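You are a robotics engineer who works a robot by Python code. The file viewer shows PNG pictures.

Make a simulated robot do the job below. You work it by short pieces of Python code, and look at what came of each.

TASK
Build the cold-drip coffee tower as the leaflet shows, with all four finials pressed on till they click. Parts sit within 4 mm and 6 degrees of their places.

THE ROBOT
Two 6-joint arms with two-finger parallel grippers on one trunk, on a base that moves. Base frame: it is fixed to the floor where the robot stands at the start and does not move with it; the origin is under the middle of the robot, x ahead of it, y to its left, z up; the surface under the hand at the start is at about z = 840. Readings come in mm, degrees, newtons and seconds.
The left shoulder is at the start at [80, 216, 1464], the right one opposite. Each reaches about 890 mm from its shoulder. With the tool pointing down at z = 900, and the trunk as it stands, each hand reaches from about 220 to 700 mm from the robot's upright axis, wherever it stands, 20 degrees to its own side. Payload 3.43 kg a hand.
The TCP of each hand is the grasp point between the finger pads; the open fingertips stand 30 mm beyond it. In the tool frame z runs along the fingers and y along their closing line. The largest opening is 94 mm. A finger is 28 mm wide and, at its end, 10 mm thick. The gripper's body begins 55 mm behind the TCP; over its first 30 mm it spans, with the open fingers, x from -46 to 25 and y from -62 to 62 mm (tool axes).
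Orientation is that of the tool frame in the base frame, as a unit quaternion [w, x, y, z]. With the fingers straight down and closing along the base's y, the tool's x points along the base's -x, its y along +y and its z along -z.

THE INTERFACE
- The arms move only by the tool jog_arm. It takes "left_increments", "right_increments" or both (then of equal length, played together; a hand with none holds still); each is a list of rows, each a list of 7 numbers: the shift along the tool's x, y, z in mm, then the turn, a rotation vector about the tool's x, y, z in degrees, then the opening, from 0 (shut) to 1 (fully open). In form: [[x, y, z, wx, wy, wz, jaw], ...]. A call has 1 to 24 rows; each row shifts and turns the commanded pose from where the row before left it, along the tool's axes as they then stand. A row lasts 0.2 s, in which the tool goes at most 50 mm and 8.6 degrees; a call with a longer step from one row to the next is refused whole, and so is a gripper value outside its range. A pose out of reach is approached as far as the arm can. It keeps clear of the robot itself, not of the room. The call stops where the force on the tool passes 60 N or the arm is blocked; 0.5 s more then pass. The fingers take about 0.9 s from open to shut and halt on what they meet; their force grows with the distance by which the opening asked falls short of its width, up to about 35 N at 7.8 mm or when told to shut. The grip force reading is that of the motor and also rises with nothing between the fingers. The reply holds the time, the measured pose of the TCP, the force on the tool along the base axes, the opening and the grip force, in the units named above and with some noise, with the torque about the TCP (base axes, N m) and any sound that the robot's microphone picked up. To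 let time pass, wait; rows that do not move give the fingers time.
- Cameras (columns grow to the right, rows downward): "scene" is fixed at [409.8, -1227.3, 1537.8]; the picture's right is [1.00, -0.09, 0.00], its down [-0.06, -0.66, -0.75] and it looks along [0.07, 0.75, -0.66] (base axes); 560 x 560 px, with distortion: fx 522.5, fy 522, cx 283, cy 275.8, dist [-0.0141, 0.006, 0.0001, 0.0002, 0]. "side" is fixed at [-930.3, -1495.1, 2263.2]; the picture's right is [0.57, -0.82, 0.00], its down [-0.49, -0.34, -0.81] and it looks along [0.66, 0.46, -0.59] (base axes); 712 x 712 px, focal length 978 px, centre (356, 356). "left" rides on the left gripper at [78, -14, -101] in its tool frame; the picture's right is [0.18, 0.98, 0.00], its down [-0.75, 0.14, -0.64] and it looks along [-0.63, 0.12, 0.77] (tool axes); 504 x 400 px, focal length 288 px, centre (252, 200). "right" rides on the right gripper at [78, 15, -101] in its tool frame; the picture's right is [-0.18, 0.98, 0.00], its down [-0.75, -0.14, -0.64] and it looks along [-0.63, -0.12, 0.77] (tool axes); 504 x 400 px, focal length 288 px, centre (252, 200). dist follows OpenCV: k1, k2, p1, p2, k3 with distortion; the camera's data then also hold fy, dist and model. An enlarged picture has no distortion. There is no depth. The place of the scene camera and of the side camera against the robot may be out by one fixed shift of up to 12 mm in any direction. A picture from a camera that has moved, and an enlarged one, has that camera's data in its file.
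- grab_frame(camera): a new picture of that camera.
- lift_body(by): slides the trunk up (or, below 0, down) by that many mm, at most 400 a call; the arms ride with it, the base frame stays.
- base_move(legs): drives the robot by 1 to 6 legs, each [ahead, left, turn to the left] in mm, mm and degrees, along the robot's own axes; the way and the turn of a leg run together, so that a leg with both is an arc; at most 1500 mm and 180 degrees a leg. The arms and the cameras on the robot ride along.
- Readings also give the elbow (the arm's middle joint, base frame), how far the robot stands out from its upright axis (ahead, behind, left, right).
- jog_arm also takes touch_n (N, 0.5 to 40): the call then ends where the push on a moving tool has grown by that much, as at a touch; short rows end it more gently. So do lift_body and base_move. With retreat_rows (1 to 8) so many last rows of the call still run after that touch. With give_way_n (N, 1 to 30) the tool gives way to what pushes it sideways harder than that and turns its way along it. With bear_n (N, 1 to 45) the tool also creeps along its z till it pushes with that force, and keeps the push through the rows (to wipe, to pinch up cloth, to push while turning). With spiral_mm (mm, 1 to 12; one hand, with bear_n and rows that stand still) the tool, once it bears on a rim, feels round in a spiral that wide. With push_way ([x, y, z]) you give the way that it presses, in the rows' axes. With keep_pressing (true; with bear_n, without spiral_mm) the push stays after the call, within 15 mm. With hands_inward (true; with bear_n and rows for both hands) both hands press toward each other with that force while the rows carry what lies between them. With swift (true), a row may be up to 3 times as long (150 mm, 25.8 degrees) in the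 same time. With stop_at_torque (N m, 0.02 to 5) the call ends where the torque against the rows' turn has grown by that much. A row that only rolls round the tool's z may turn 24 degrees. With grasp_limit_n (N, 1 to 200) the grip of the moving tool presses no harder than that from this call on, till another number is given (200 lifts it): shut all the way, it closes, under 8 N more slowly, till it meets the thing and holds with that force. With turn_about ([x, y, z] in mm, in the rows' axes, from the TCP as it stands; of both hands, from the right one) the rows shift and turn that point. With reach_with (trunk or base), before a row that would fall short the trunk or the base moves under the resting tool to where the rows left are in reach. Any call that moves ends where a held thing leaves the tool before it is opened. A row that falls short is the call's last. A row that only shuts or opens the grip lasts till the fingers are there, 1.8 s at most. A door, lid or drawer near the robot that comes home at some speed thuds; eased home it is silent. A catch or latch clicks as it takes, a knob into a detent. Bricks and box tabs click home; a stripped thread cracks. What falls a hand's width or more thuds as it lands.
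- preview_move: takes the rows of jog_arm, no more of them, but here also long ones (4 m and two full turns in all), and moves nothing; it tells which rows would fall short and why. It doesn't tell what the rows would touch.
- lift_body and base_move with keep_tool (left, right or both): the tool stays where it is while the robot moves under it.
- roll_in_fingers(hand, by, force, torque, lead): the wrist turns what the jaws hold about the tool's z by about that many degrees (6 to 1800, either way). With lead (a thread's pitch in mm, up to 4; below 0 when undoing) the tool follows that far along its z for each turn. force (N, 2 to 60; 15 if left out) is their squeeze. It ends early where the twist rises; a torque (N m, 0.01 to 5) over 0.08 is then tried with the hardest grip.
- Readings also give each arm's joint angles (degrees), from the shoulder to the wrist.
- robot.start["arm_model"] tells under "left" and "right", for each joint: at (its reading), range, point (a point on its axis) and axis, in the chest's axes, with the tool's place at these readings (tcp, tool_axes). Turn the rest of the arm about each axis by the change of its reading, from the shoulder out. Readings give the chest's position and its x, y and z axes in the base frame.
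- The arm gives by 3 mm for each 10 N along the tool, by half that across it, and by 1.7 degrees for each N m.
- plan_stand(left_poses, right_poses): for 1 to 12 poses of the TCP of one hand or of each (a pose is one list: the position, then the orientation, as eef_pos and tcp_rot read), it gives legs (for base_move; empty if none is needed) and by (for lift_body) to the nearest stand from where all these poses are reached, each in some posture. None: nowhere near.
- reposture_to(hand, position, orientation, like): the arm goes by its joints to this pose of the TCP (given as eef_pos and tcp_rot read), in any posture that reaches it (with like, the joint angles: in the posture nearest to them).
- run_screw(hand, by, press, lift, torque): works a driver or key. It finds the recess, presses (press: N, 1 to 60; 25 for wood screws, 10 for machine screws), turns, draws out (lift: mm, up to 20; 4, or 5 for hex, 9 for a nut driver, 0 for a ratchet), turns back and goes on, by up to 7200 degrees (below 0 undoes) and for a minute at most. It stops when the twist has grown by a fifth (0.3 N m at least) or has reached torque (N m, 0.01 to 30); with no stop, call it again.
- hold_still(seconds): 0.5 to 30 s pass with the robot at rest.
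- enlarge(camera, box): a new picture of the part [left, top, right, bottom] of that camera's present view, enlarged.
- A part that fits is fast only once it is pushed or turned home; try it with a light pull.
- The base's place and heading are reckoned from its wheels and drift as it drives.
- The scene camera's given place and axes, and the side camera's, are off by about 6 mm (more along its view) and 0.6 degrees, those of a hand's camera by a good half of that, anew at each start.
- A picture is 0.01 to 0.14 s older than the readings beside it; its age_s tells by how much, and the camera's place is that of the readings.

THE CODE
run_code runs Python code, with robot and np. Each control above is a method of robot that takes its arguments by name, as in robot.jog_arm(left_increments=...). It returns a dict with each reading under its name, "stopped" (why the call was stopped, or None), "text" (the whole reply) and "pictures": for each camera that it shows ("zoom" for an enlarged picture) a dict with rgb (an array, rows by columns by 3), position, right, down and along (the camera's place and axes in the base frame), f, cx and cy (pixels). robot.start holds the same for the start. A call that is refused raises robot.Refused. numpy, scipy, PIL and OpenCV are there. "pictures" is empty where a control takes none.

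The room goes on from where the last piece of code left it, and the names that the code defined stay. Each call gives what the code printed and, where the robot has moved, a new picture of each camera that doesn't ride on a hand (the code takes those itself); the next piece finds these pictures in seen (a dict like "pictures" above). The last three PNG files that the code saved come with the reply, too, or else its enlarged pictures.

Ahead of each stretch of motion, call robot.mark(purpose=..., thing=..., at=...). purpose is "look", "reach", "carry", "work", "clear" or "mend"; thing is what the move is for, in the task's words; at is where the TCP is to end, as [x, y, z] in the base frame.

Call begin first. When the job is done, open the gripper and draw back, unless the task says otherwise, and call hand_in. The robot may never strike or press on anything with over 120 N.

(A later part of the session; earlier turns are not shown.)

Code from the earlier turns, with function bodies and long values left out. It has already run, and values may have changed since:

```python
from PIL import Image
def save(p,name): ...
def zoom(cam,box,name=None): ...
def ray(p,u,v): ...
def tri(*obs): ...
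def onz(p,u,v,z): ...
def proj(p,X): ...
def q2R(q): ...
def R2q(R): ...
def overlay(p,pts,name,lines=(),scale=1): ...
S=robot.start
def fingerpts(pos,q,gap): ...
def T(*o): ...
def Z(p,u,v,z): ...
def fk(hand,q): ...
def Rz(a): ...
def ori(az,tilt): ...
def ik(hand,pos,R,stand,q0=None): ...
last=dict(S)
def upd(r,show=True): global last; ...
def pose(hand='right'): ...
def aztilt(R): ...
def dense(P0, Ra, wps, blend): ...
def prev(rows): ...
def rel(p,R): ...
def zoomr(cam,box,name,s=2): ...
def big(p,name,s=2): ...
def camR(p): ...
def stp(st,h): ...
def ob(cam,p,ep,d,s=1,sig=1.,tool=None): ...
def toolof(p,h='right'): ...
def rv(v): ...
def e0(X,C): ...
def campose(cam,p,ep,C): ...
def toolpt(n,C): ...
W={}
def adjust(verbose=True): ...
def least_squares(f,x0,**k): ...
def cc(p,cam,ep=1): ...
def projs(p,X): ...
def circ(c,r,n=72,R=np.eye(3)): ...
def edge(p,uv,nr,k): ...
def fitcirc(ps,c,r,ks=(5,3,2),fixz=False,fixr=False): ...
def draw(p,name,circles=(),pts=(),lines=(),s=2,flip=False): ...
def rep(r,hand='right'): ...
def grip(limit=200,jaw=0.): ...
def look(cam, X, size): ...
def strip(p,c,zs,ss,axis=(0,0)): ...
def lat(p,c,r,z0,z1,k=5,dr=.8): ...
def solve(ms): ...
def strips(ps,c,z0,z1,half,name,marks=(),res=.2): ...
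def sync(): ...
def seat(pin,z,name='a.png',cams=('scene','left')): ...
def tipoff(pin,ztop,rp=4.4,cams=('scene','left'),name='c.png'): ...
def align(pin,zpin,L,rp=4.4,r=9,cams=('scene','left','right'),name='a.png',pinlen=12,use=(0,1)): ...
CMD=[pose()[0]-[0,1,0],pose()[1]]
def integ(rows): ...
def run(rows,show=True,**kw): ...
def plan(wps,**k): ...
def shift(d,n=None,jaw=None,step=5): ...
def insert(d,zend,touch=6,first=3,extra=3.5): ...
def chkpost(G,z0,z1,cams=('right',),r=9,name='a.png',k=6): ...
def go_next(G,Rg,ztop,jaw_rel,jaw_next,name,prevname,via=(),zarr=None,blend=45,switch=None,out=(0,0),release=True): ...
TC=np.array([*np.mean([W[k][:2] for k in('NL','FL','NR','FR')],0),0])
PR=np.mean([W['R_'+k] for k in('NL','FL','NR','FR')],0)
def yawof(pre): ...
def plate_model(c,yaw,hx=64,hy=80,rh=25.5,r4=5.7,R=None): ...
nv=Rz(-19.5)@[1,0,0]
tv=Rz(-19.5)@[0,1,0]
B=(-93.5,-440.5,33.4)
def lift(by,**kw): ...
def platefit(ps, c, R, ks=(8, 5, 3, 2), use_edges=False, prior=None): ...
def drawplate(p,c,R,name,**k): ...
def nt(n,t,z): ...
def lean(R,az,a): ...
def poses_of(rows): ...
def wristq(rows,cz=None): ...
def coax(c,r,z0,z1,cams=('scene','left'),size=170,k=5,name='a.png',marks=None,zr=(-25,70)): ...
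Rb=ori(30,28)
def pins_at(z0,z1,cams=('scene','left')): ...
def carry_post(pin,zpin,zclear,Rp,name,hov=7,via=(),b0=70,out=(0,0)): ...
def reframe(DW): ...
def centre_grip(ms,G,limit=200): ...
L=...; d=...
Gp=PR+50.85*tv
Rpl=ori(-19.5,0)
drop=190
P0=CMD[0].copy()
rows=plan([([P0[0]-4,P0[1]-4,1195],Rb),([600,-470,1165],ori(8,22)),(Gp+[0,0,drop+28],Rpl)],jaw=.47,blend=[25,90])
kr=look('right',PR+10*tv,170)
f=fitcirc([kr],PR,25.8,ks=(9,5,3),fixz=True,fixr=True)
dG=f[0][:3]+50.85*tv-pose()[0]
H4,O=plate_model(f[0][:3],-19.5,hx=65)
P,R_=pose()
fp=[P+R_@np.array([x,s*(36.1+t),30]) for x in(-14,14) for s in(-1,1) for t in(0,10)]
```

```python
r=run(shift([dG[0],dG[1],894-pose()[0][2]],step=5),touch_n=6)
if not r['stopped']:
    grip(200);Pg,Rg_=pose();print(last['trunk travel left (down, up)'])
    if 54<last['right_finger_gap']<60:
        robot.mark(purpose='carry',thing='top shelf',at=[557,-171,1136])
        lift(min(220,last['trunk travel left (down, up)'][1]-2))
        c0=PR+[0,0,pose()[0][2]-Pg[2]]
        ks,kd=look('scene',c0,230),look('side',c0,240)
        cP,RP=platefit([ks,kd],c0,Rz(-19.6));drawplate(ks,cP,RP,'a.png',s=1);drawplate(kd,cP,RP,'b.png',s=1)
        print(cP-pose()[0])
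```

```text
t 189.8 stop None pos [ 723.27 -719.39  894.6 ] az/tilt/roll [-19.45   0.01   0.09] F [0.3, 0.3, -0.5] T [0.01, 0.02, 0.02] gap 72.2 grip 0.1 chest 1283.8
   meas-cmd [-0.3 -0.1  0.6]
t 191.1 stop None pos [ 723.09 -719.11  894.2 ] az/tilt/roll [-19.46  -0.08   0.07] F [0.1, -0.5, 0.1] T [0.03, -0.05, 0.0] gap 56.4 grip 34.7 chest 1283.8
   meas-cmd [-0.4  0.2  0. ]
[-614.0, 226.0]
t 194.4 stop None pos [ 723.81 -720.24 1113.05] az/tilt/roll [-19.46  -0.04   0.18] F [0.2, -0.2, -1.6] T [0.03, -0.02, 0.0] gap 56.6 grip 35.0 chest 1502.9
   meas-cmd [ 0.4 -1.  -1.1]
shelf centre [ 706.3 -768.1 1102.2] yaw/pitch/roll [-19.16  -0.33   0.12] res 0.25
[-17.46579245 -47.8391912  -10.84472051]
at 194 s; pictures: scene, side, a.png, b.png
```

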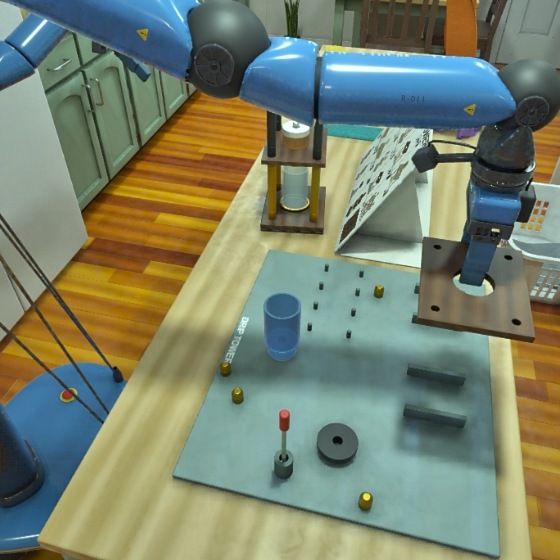

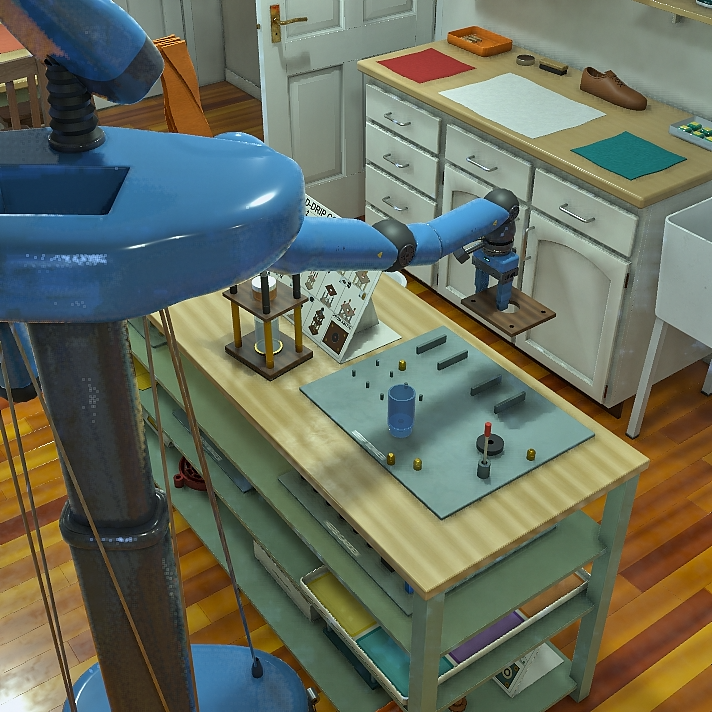

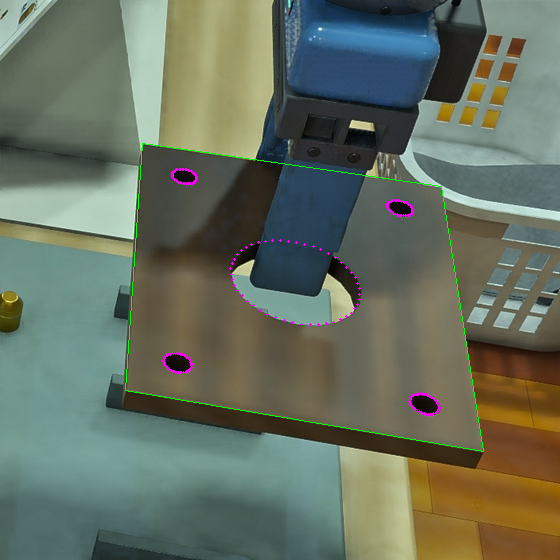

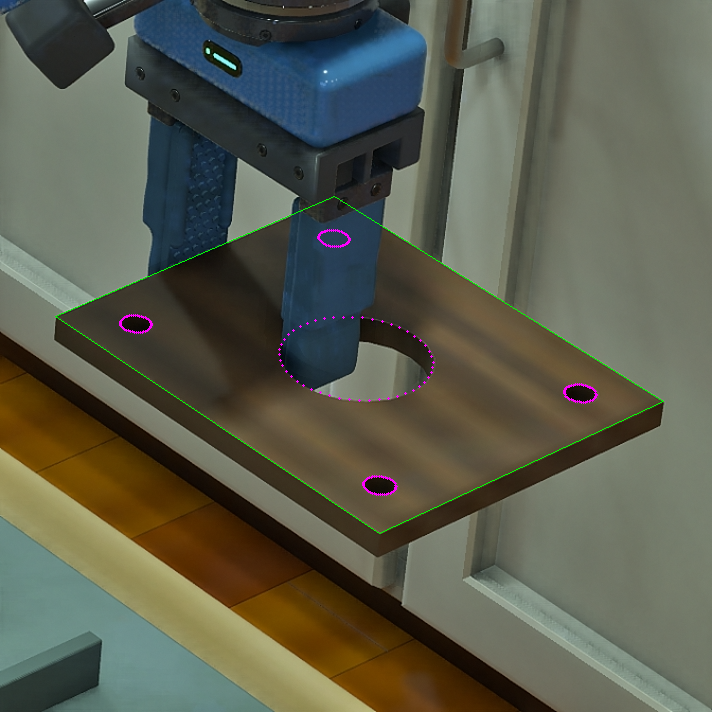

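```python
Rpp=ori(-10.83,0);tgt=np.array([557.3,-170.9,1166.8])
rows=plan([([715,-500,1178],None),([640,-285,1186],None),(tgt+[0,0,19],Rpp),(tgt,Rpp)],jaw=0,blend=[100,100,20],v=40)
print(wristq(rows))
P,R_=pose();loc=[R_.T@(q-P) for q in plate_model(cP-[0,0,10],0,hx=65,R=RP)[1][:4]]
for P,R_ in poses_of(rows):
    Q=[P+R_@l for l in loc];print(P.round(),[(int(q@nv),int(q@tv),int(q[2])) for q in Q])
if 'every row' in prev(rows):
    run(rows)
    c0=np.array([*TC[:2],pose()[0][2]-10.8])
    ks,kl,kr=look('scene',c0-[0,0,15],240),look('left',c0-[0,0,15],240),cc(sync(),'right')
    cP,RP=platefit([ks],c0,Rz(-10.53),prior=[.05,.05,3,3,3,.05]);print(TC)
    tp=[[*W[k][:2],1139] for k in('NL','FL','FR','NR')]
    drawplate(ks,cP,RP,'a.png',pts=tp);drawplate(kl,cP,RP,'b.png',pts=tp,flip=True);drawplate(kr,cP,RP,'c.png',pts=tp,flip=True)
```

```text
[(-93, 0.0), (-96, 0.0), (-99, 0.0), (-102, 0.0), (-105, 0.0), (-107, 0.0), (-108, 0.0), (-110, 0.0), (-111, 0.0), (-112, 0.0), (-112, 0.0), (-112, 0.0), (-112, 0.0), (-112, 0.0), (-112, 0.0), (-112, 0.0), (-111, 0.0), (-110, 0.0), (-109, 0.0)]
[ 723. -712. 1115.] [(854, -561, 1094), (984, -560, 1095), (983, -400, 1095), (853, -401, 1094)]
[ 722. -692. 1121.] [(847, -542, 1100), (977, -540, 1101), (975, -380, 1101), (845, -382, 1100)]
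[ 721. -659. 1131.] [(836, -512, 1109), (966, -510, 1110), (963, -350, 1110), (833, -352, 1109)]
[ 720. -622. 1142.] [(824, -479, 1120), (954, -474, 1121), (949, -315, 1121), (819, -319, 1120)]
[ 718. -585. 1153.] [(811, -445, 1131), (941, -439, 1132), (935, -280, 1132), (805, -285, 1131)]
[ 715. -548. 1162.] [(797, -411, 1141), (927, -405, 1142), (919, -245, 1141), (789, -252, 1141)]
[ 710. -510. 1170.] [(781, -378, 1148), (911, -371, 1149), (901, -211, 1149), (771, -219, 1148)]
[ 702. -473. 1176.] [(763, -346, 1154), (892, -337, 1155), (881, -178, 1155), (751, -187, 1154)]
[ 692. -436. 1180.] [(742, -315, 1158), (872, -305, 1159), (859, -145, 1159), (729, -156, 1158)]
[ 680. -399. 1182.] [(720, -285, 1160), (849, -274, 1161), (835, -114, 1161), (706, -126, 1160)]
[ 667. -363. 1183.] [(697, -256, 1162), (826, -243, 1162), (810, -84, 1162), (681, -97, 1161)]
[ 653. -327. 1184.] [(673, -227, 1163), (802, -213, 1164), (785, -54, 1163), (655, -68, 1163)]
[ 637. -292. 1185.] [(647, -200, 1164), (776, -185, 1164), (758, -26, 1164), (628, -41, 1163)]
[ 618. -258. 1186.] [(620, -175, 1164), (749, -158, 1165), (728, 0, 1165), (600, -16, 1164)]
[ 597. -226. 1186.] [(591, -152, 1164), (720, -134, 1165), (697, 24, 1165), (569, 6, 1164)]
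[ 577. -198. 1186.] [(564, -133, 1164), (693, -114, 1165), (669, 43, 1165), (540, 24, 1164)]
[ 563. -179. 1184.] [(545, -119, 1163), (673, -99, 1163), (649, 58, 1163), (520, 38, 1162)]
[ 558. -171. 1173.] [(538, -114, 1151), (666, -94, 1152), (641, 63, 1152), (513, 43, 1151)]
[ 557. -171. 1167.] [(537, -114, 1145), (666, -94, 1146), (641, 63, 1146), (512, 43, 1145)]
19 rows: every row is in reach
t 198.5 stop None pos [ 557.64 -171.9  1166.1 ] az/tilt/roll [-11.04  -0.29  -0.23] F [0.2, 0.4, -1.6] T [0.1, 0.01, -0.01] gap 56.6 grip 35.0 chest 1503.0
   meas-cmd [ 0.3 -1.  -0.7]
shelf centre [ 547.9 -219.7 1155.5] yaw/pitch/roll [-10.73   0.13  -0.2 ] res 0.26
[ 547.53482797 -221.08057336    0.        ]
at 199 s; pictures: scene, side, a.png, b.png, c.png
```

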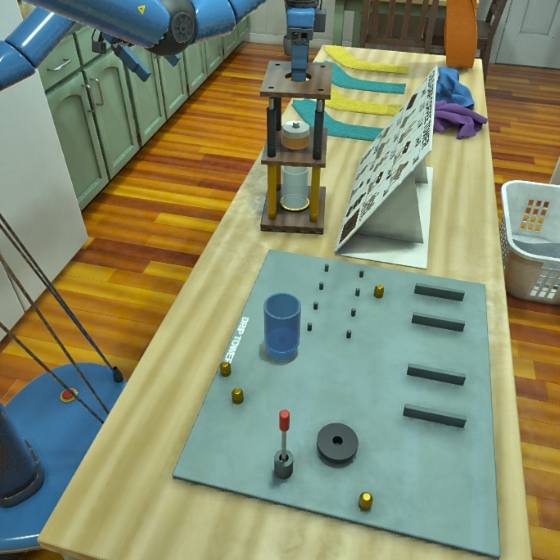

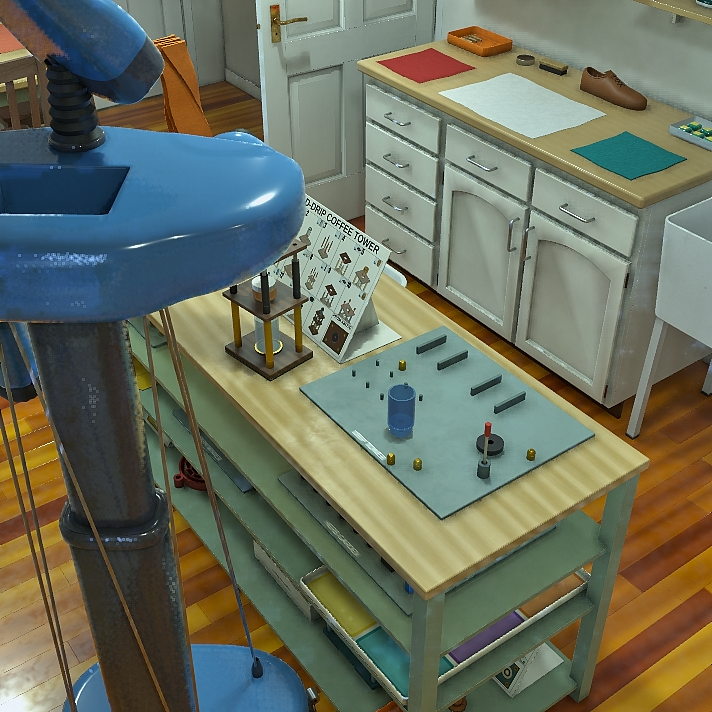

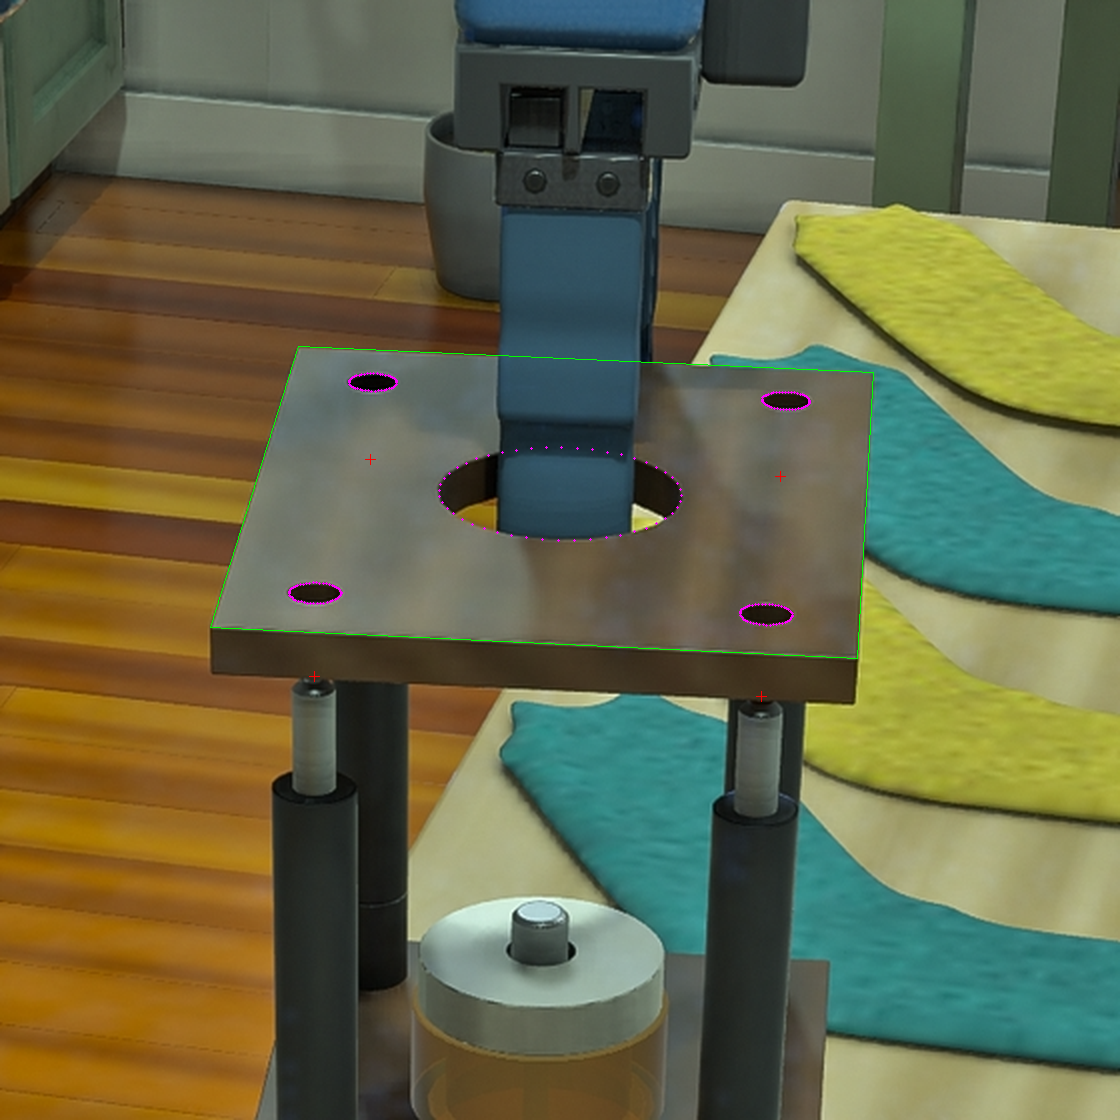

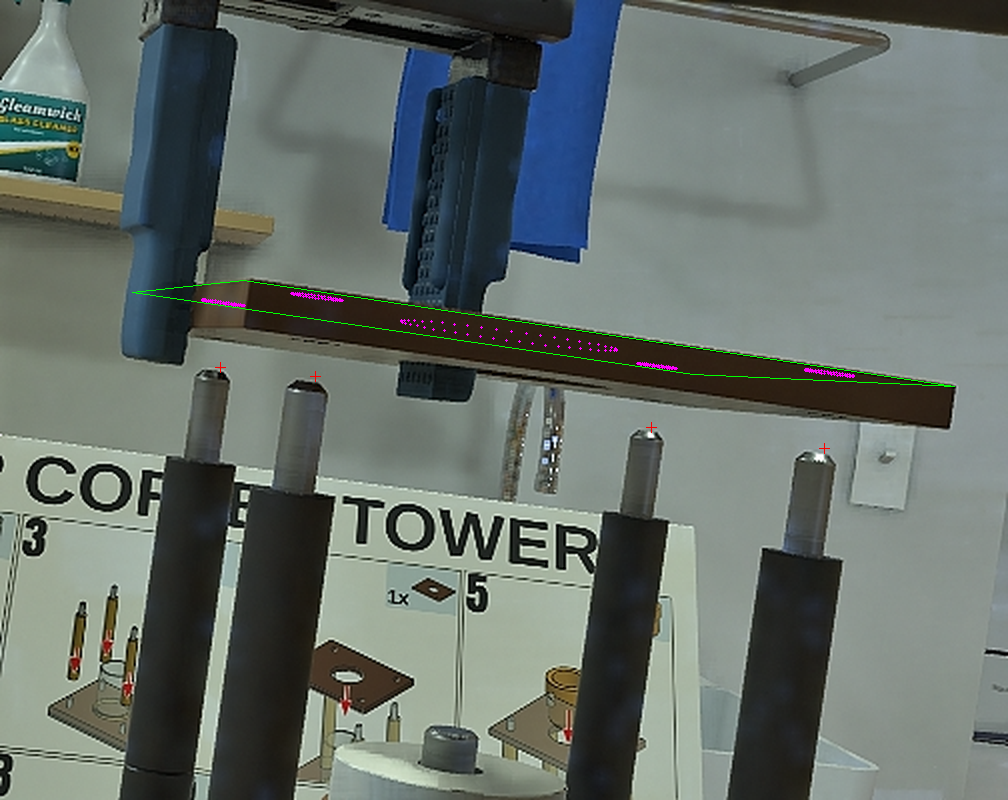

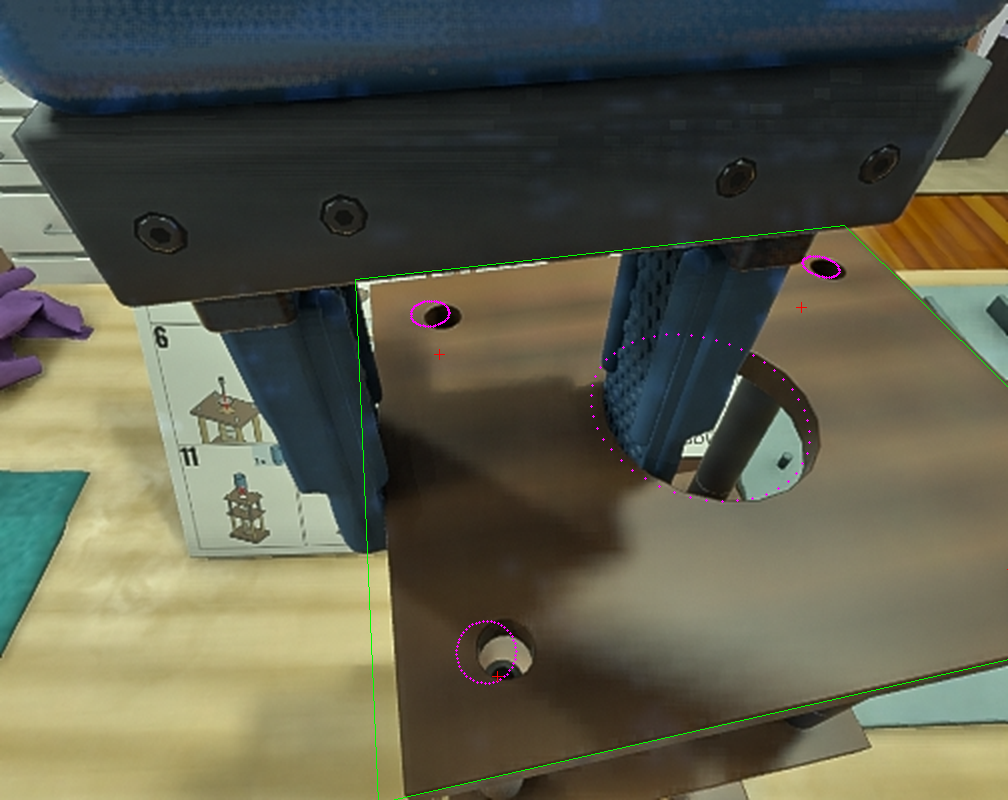

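```python
insert([.5,-.6],1115.2+20.8,touch=6,first=3,extra=3);print('underside z',pose()[0][2]-20.8)
c0=np.array([*TC[:2],pose()[0][2]-10.8])
ks,kl=look('scene',c0-[0,0,15],240),look('left',c0-[0,0,15],240)
cP,RP=platefit([ks,kl],c0,Rz(-10.53),prior=[.05,.05,.3,.3,.3,.05])
drawplate(ks,cP,RP,'a.png',s=1);big(kl,'b.png');Image.open('b.png').rotate(180).save('b.png')
```

```text
t 200.8 stop None pos [ 557.1  -170.56 1136.54] az/tilt/roll [-10.94  -0.01   0.01] F [0.4, -0.9, 3.0] T [0.0, 0.08, 0.01] gap 56.6 grip 34.4 chest 1503.0
   meas-cmd [ 0.2 -0.   3. ]
underside z 1115.74
shelf centre [ 546.7 -220.8 1125.6] yaw/pitch/roll [-10.74  -0.22  -0.12] res 0.48
at 201 s; pictures: scene, side, a.png, b.png
```

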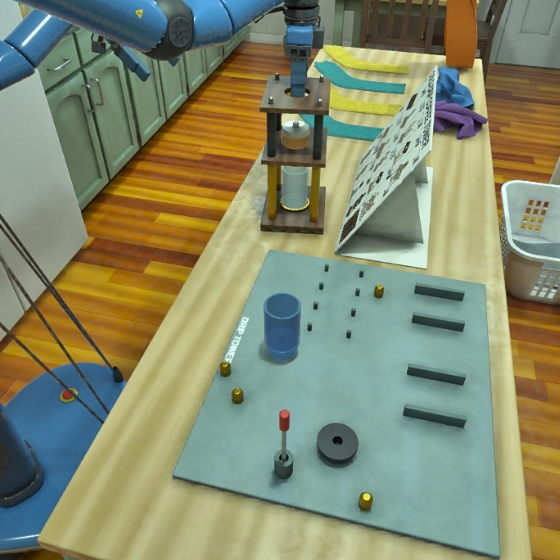

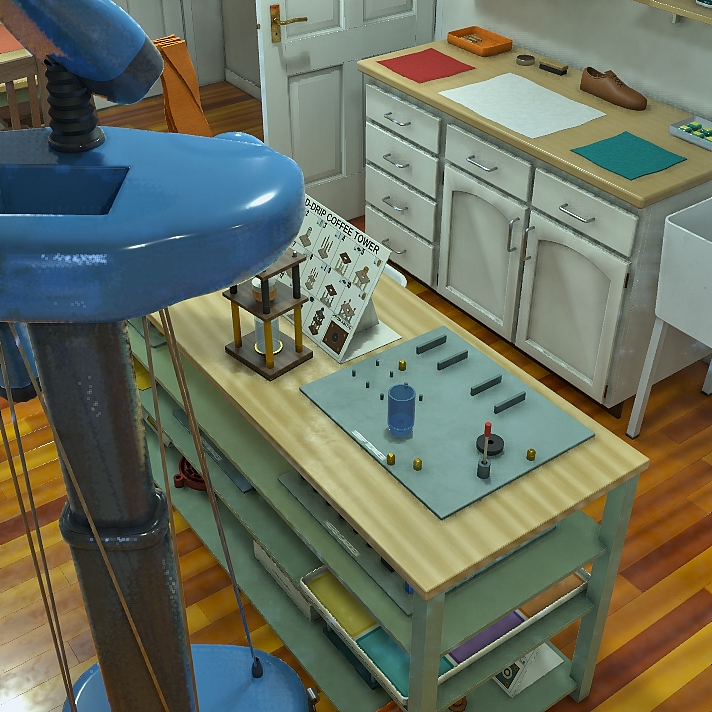

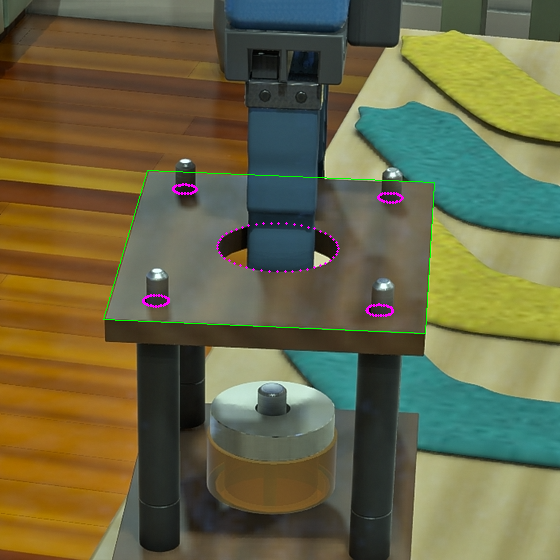

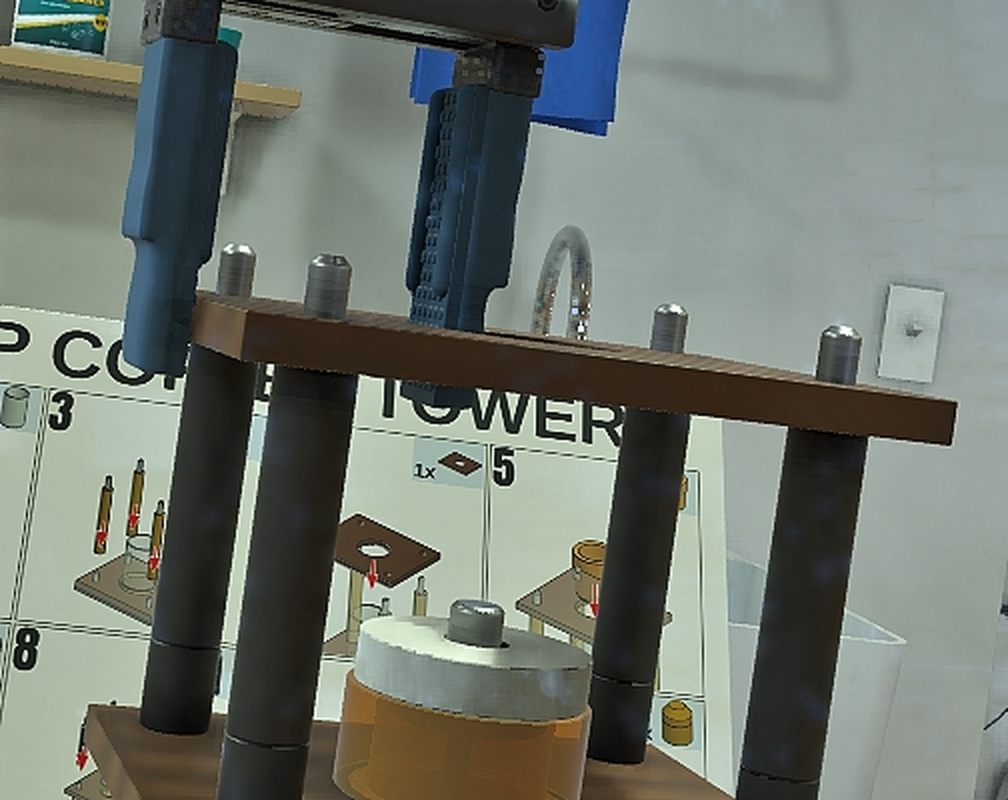

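```python
ssc,ssd=cc(S['pictures']['scene'],'scene'),cc(S['pictures']['side'],'side')
FIN={}
for nm,uv,uv2 in (('f1',(379,287),(402,361)),('f2',(225,365),(390.5,455)),('f3',(237,392),(417,459.5)),('f4',(366,496),(531,450))):
    X=onz(ssd,*uv2,875.5)
    ps=[look('scene',X-[0,0,12],70),look('side',X-[0,0,12],110)]
    for it in range(2):
        ms=[lat(p,X,10,855,864,k=7,dr=1.2) for p in ps];X[:2]+=solve(ms)[0]
    f=fitcirc(ps,[*X[:2],875.5],4.8,ks=(6,3,2))
    print(nm,X,[round(m[2],1) for m in ms],f);FIN[nm]=X
    strips(ps,X,830,890,20,nm+'.png',[(10,850,867)],res=.15)
Image.fromarray(np.concatenate([np.concatenate([np.array(Image.open(f'f{i}.png')) for i in r_],1) for r_ in((1,2),(3,4))],0)).save('a.png')
import os
for i in range(1,5): os.remove(f'f{i}.png')
```

```text
f1 [ 674.09 -527.97  875.5 ] [np.float64(9.0), np.float64(8.9)] (array([ 674.29, -527.41,  873.64,    4.55]), 0.71)
f2 [ 381.15 -686.06  875.5 ] [np.float64(9.0), np.float64(8.9)] (array([ 381.5 , -685.85,  873.73,    4.72]), 0.54)
f3 [ 399.38 -740.66  875.5 ] [np.float64(8.9), np.float64(8.9)] (array([ 399.66, -740.07,  873.42,    4.72]), 0.56)
f4 [ 562.51 -923.17  875.5 ] [np.float64(8.9), np.float64(9.0)] (array([ 562.15, -923.25,  874.81,    4.67]), 0.38)
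at 201 s; pictures: a.png
```

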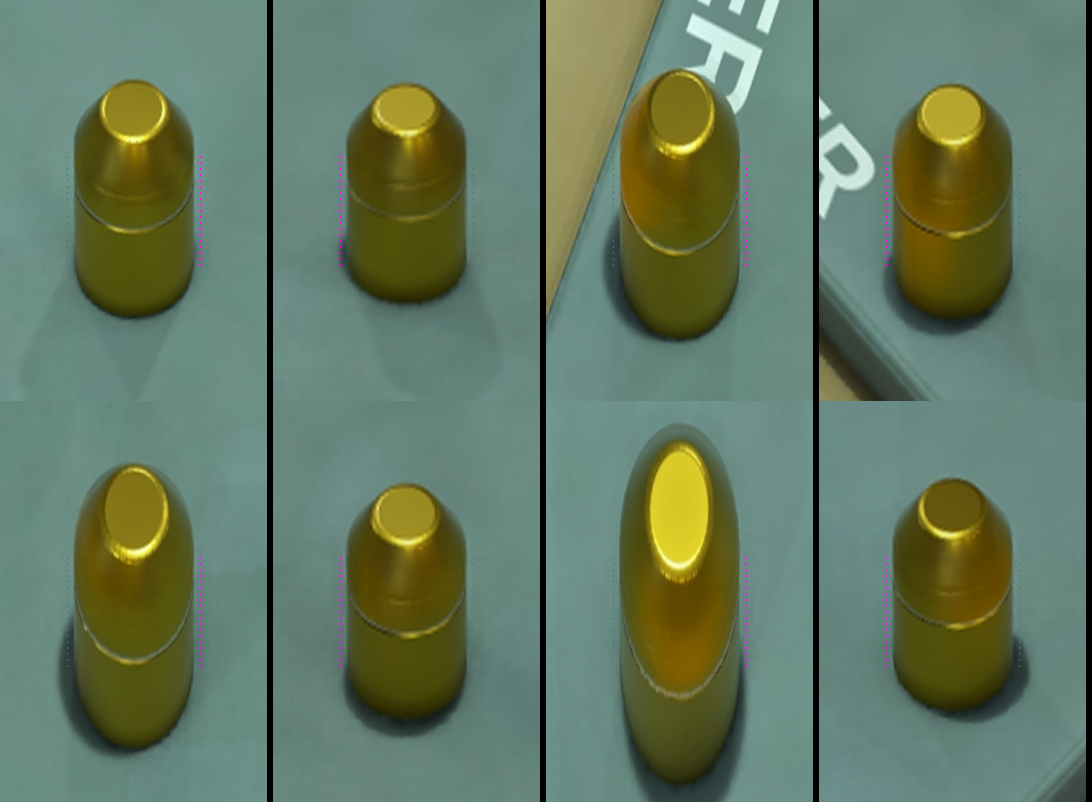

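```python
def fin_goal(X,az): return np.array([X[0],X[1],886.8])-4*(Rz(az)@[1,0,0])
G=fin_goal(FIN['f1'],15);Rg=ori(15,28)
robot.mark(purpose='clear',thing='top shelf',at=[557,-171,1190])
run([[0,0,0,0,0,0,.74]]);CMD[0][2]=pose()[0][2];P0=CMD[0].copy()
rows=plan([([P0[0],P0[1],1197],Rpp),([610,-350,1190],ori(5,18)),(G+[-15,10,130],Rg),(G,Rg)],jaw=.74,blend=[20,70,80])
for i,r_ in enumerate(rows): r_[6]=.74 if i<6 else .42
print(wristq(rows));print(np.array([[*p,p@nv,p@tv] for p,_ in poses_of(rows)]).round())
def fin_hand(X,zb_=849.8,name='a.png'):
    # the finial as the hand camera sees it: lateral by silhouette, range by its flat top
    kr=look('right',[X[0],X[1],zb_+14],70);m=lat(kr,X,9,zb_+6,zb_+15,k=7,dr=.6);X1=np.array([*(X[:2]+m[0]*m[1]),zb_+24.2])
    v=X1-kr['position'];v[2]=0;v/=np.linalg.norm(v)
    best=min((fitcirc([kr],X1+s*v,4.7,ks=(8,4,2),fixz=True,fixr=True) for s in(-3,-1.5,0,1.5,3)),key=lambda f:f[1]+abs((f[0][:2]-X1[:2])@m[1]))
    P,R_=pose();az=aztilt(R_)[0];c=best[0][:3];loc=Rz(-az)@(c-P)
    print('finial',c,'res',best[1],'silhouette',X1[:2].round(2),round(m[2],2),'in hand: ahead, left, up',loc.round(2))
    draw(kr,name,[best[0],[*c[:2],zb_,9],[*c[:2],zb_+17,9]],flip=True);return c,loc
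if 'every row' in prev(rows):
    robot.mark(purpose='reach',thing='finial 1',at=[float(x) for x in G])
    run(rows);c,loc=fin_hand(FIN['f1'])
    po=pins_at(1128,1135)
```

```text
t 201.7 stop None pos [ 557.19 -169.86 1134.63] az/tilt/roll [-10.98  -0.11  -0.04] F [-0.2, -0.7, -0.6] T [-0.03, -0.02, -0.05] gap 69.2 grip 0.0 chest 1501.3
   meas-cmd [0.2 0.7 0.4]
[(-106, 0.0), (-109, 0.0), (-114, 0.0), (-115, 0.0), (-115, 0.0), (-113, 0.0), (-110, 0.0), (-105, 0.0), (-100, 0.0), (-94, 0.0), (-87, 0.0), (-80, 0.0), (-72, 0.0), (-65, 0.0), (-58, 0.0), (-52, 0.0), (-48, 0.0), (-47, 0.0)]
[[ 557. -170. 1143.  582.   25.]
 [ 557. -170. 1165.  582.   25.]
 [ 560. -182. 1196.  589.   16.]
 [ 572. -222. 1195.  613.  -18.]
 [ 584. -261. 1193.  638.  -51.]
 [ 596. -301. 1191.  662.  -85.]
 [ 607. -340. 1181.  685. -118.]
 [ 617. -375. 1161.  706. -147.]
 [ 625. -405. 1134.  724. -173.]
 [ 632. -433. 1105.  741. -197.]
 [ 640. -462. 1075.  757. -222.]
 [ 647. -488. 1044.  773. -244.]
 [ 654. -508. 1008.  786. -260.]
 [ 660. -520.  969.  796. -270.]
 [ 665. -525.  934.  802. -273.]
 [ 668. -527.  909.  805. -274.]
 [ 670. -529.  893.  808. -275.]
 [ 670. -529.  887.  808. -275.]]
18 rows: every row is in reach
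t 205.6 stop None pos [ 671.29 -529.75  888.  ] az/tilt/roll [15.16 28.26  0.16] F [-0.8, 0.4, -0.1] T [-0.01, -0.06, 0.04] gap 39.3 grip 0.1 chest 1501.7
   meas-cmd [ 1.1 -0.7  1.2]
finial [ 673.32 -528.86  874.  ] res 0.21 silhouette [ 674.2  -528.76] 9.0 in hand: ahead, left, up [  2.19   0.33 -14.  ]
NL [-0.15, 0.65] [-0.21 -0.62]
FL [-0.35, 0.65] [-0.45 -0.52]
FR [-0.15, 1.3] [-0.38 -1.32]
NR [-0.45, 0.45] [-0.47 -0.2 ]
at 206 s; pictures: scene, side, a.png
```

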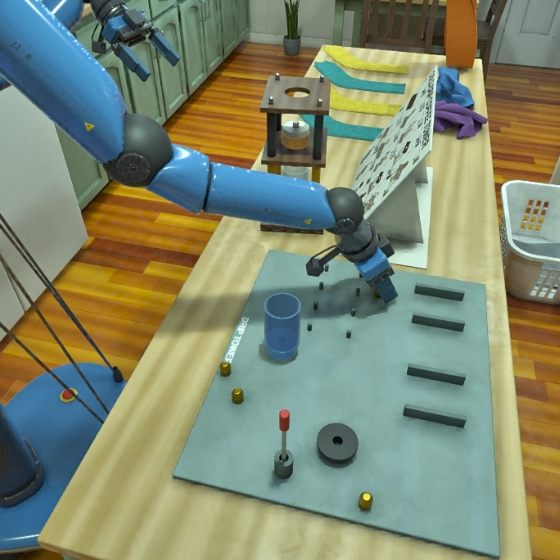

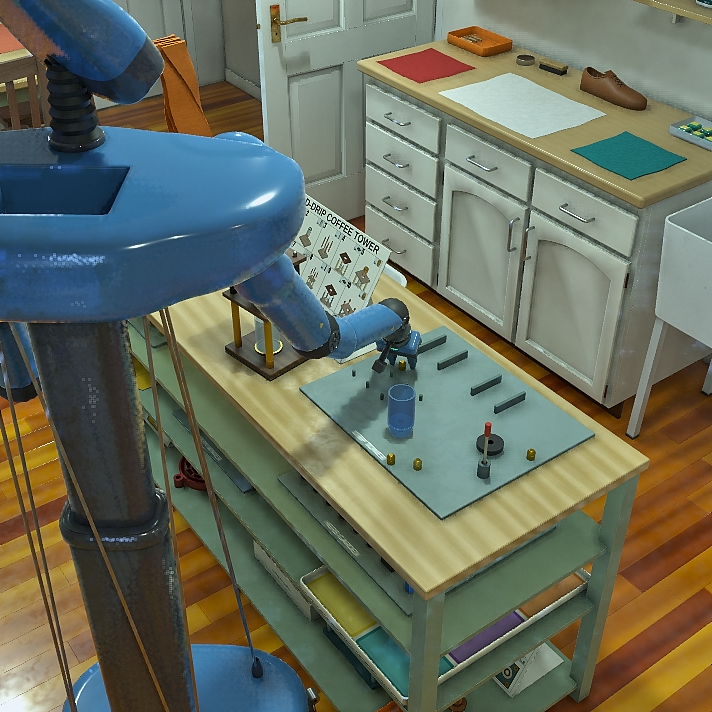

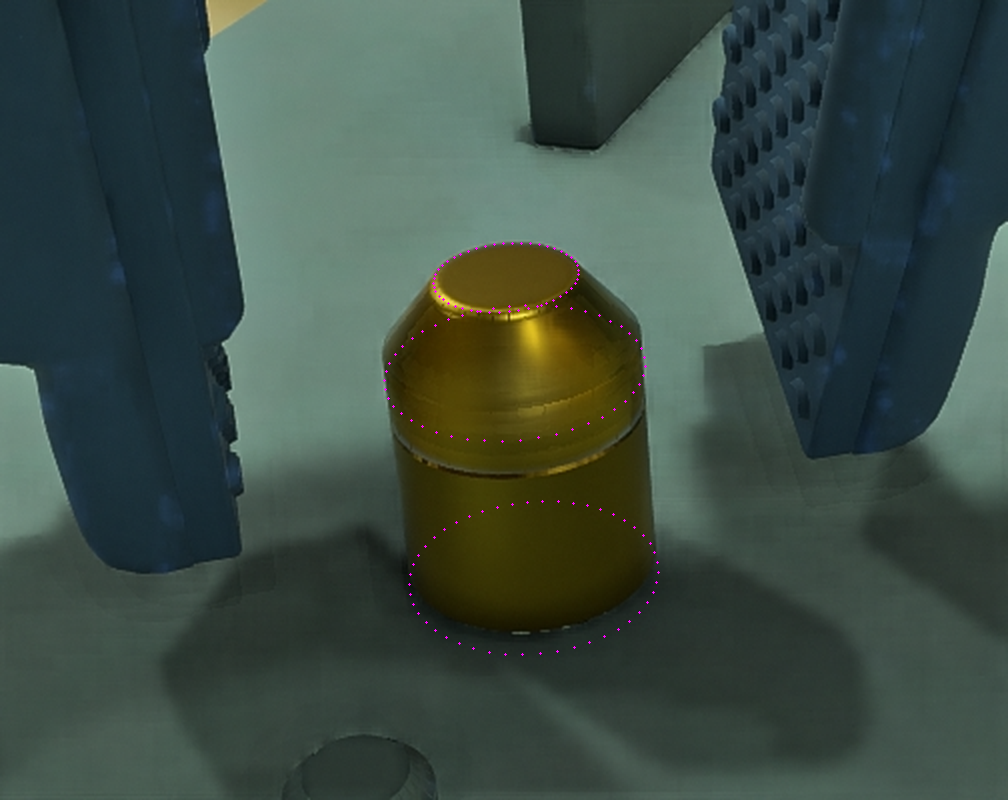

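```python
def fin_carry(k,name,a,vias,az=30,dpin=(0,0),b0=70):
    P0=CMD[0].copy();L=pose()[0][2]-850.3;Rp=ori(az,28);pin=W[k]+[*dpin,0]
    tgt=np.array([pin[0],pin[1],1138.5+7+L])-a*(Rz(az)@[1,0,0])
    rows=plan([(P0+[0,0,130],None)]+vias+[(tgt+[0,0,20],Rp),(tgt,Rp)],jaw=0,blend=[b0]+[80]*len(vias)+[18],v=44)
    if 'every row' not in prev(rows): print(wristq(rows));return None
    robot.mark(purpose='carry',thing=name,at=[float(tgt[0]),float(tgt[1]),float(1125.6+L)])
    run(rows);return L
def fin_align(k,L,name='a.png'):
    pin=W[k];zb_=pose()[0][2]-L
    ps=[look(c_,[pin[0],pin[1],1145],90) for c_ in('scene','left','right')]
    mp=[lat(p,pin,4.45,1127.5,1134,k=4,dr=.2) for p in ps];mf=lat(ps[2],pin,9,zb_+5,zb_+14,k=7,dr=.5)
    print('pin',[round(float(m[0]),2) for m in mp],'finial in right cam',round(mf[0],2),round(mf[2],2),'dirs',[m[1].round(2) for m in mp])
    strips(ps,pin,1118,zb_+34,18,name,[(4.45,1126,1136),(9,zb_,zb_+17)],res=.1);return ps,mp,mf
robot.mark(purpose='reach',thing='finial 1',at=[float(x) for x in G])
grip(200)
if 15<last['right_finger_gap']<20:
    L=fin_carry('FL','finial 1',3,[([630,-385,1200],None)],dpin=(-.4,-.5))
    if L: ps,mp,mf=fin_align('FL',L)
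```

```text
t 206.6 stop None pos [ 671.49 -529.61  887.89] az/tilt/roll [15.15 28.26  0.15] F [-0.3, -0.3, -0.2] T [-0.01, 0.0, -0.01] gap 16.7 grip 34.8 chest 1501.7
   meas-cmd [ 1.  -0.4  0.8]
17 rows: every row is in reach
t 210.4 stop None pos [ 602.75 -171.78 1183.07] az/tilt/roll [30.15 27.92 -0.08] F [-0.5, -1.2, 0.4] T [-0.02, -0.02, -0.05] gap 16.7 grip 35.1 chest 1501.7
   meas-cmd [ 1.9  0.8 -0. ]
pin [-0.6, 0.7, 0.35] finial in right cam 0.35 8.9 dirs [array([ 0.98, -0.17]), array([-0.38, -0.92]), array([ 0.38, -0.92])]
at 210 s; pictures: scene, side, a.png
```

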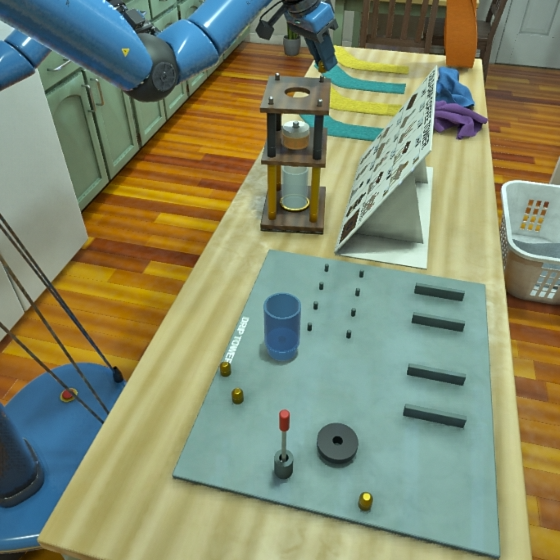

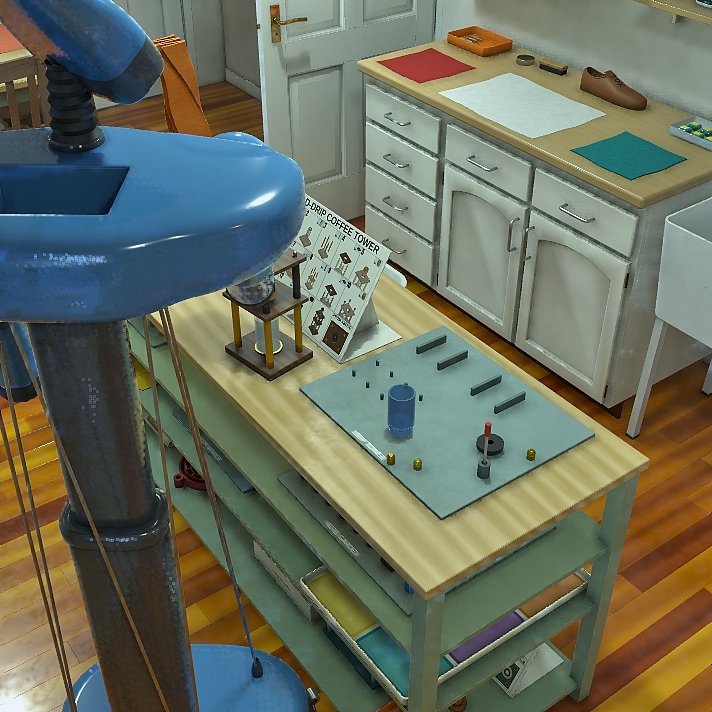

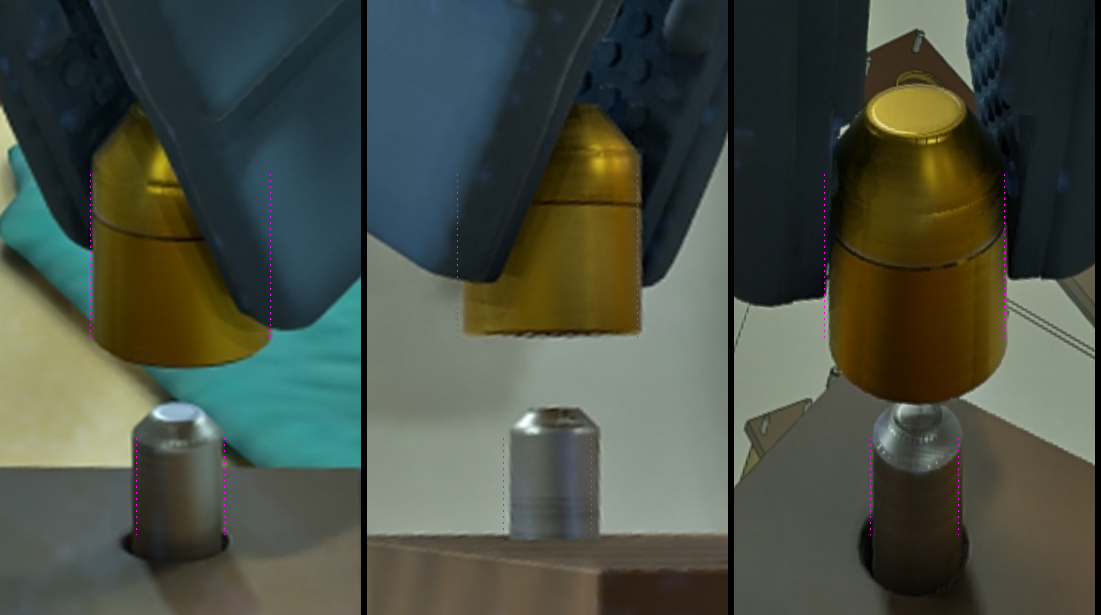

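```python
r=insert([.45,.1],1125.6+L,touch=4,first=3,extra=2);print('bottom z',pose()[0][2]-L)
def fin_look(k,name='a.png'):
    pin=W[k];ps=[look(c_,[pin[0],pin[1],1140],90) for c_ in('scene','left','right')];strips(ps,pin,1112,1165,18,name,[(9,1125.6,1142.6)],res=.1)
fin_look('FL')
```

```text
t 212.6 stop stopped in row 7 (right hand): the force on the tool changed by as much as was asked; the commanded pose now lies on the row's line, as far along as the tool got pos [ 600.62 -171.29 1163.17] az/tilt/roll [30.09 27.83 -0.11] F [-0.7, -0.1, -2.2] T [-0.02, -0.02, -0.02] gap 16.7 grip 35.5 chest 1501.6
   ['heard: snap', "stopped in row 7 (right hand): the force on the tool changed by as much as was asked; the commanded pose now lies on the row's line, as far along as the tool got"]
   meas-cmd [-0.3  1.2  2. ]
bottom z 1125.58
at 213 s; pictures: scene, side, a.png
```

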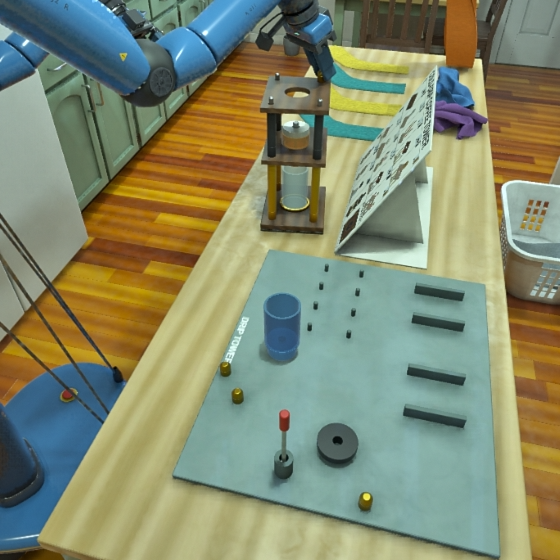

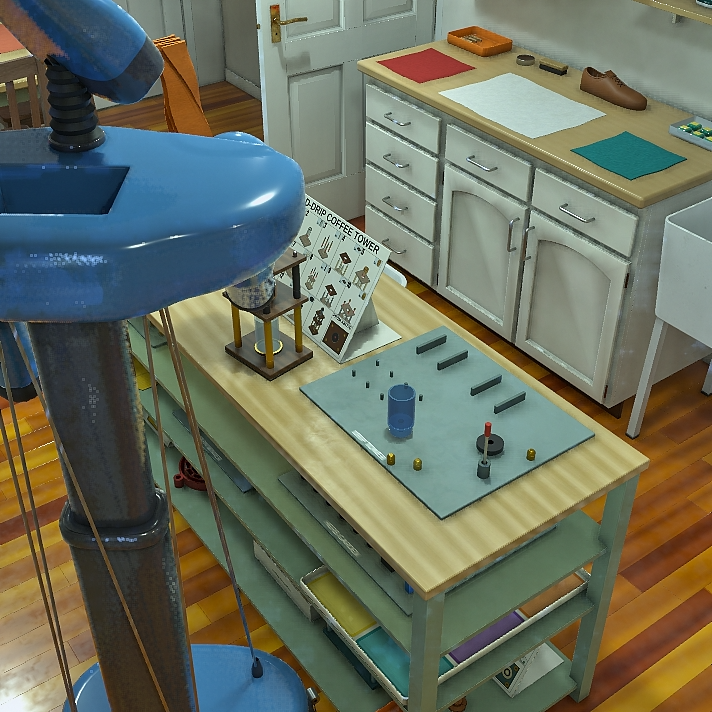

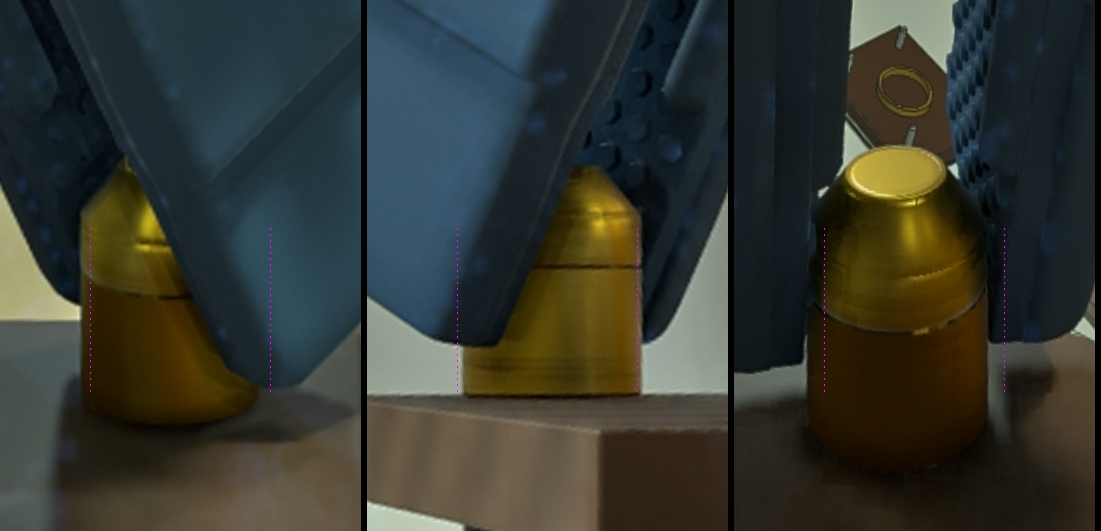

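```python
r=upd(robot.hold_still(seconds=1.0));print(r['text'].split('\n')[-3:])
```

```text
t 213.6 stop None pos [ 601.  -172.4 1162.8] az/tilt/roll [30.06 27.88 -0.18] F [-0.3, -0.1, -1.2] T [-0.03, 0.01, 0.0] gap 16.7 grip 35.5 chest 1501.7
['stands out: [756.0, 387.0, 370.0, 357.0]', 'chest position: [-94.5, -440.0, 1501.7]', 'chest axes: [[0.8352, 0.55, -0.0005], [-0.55, 0.8352, 0.0], [0.0004, 0.0002, 1.0]]']
at 214 s; pictures: scene, side
```

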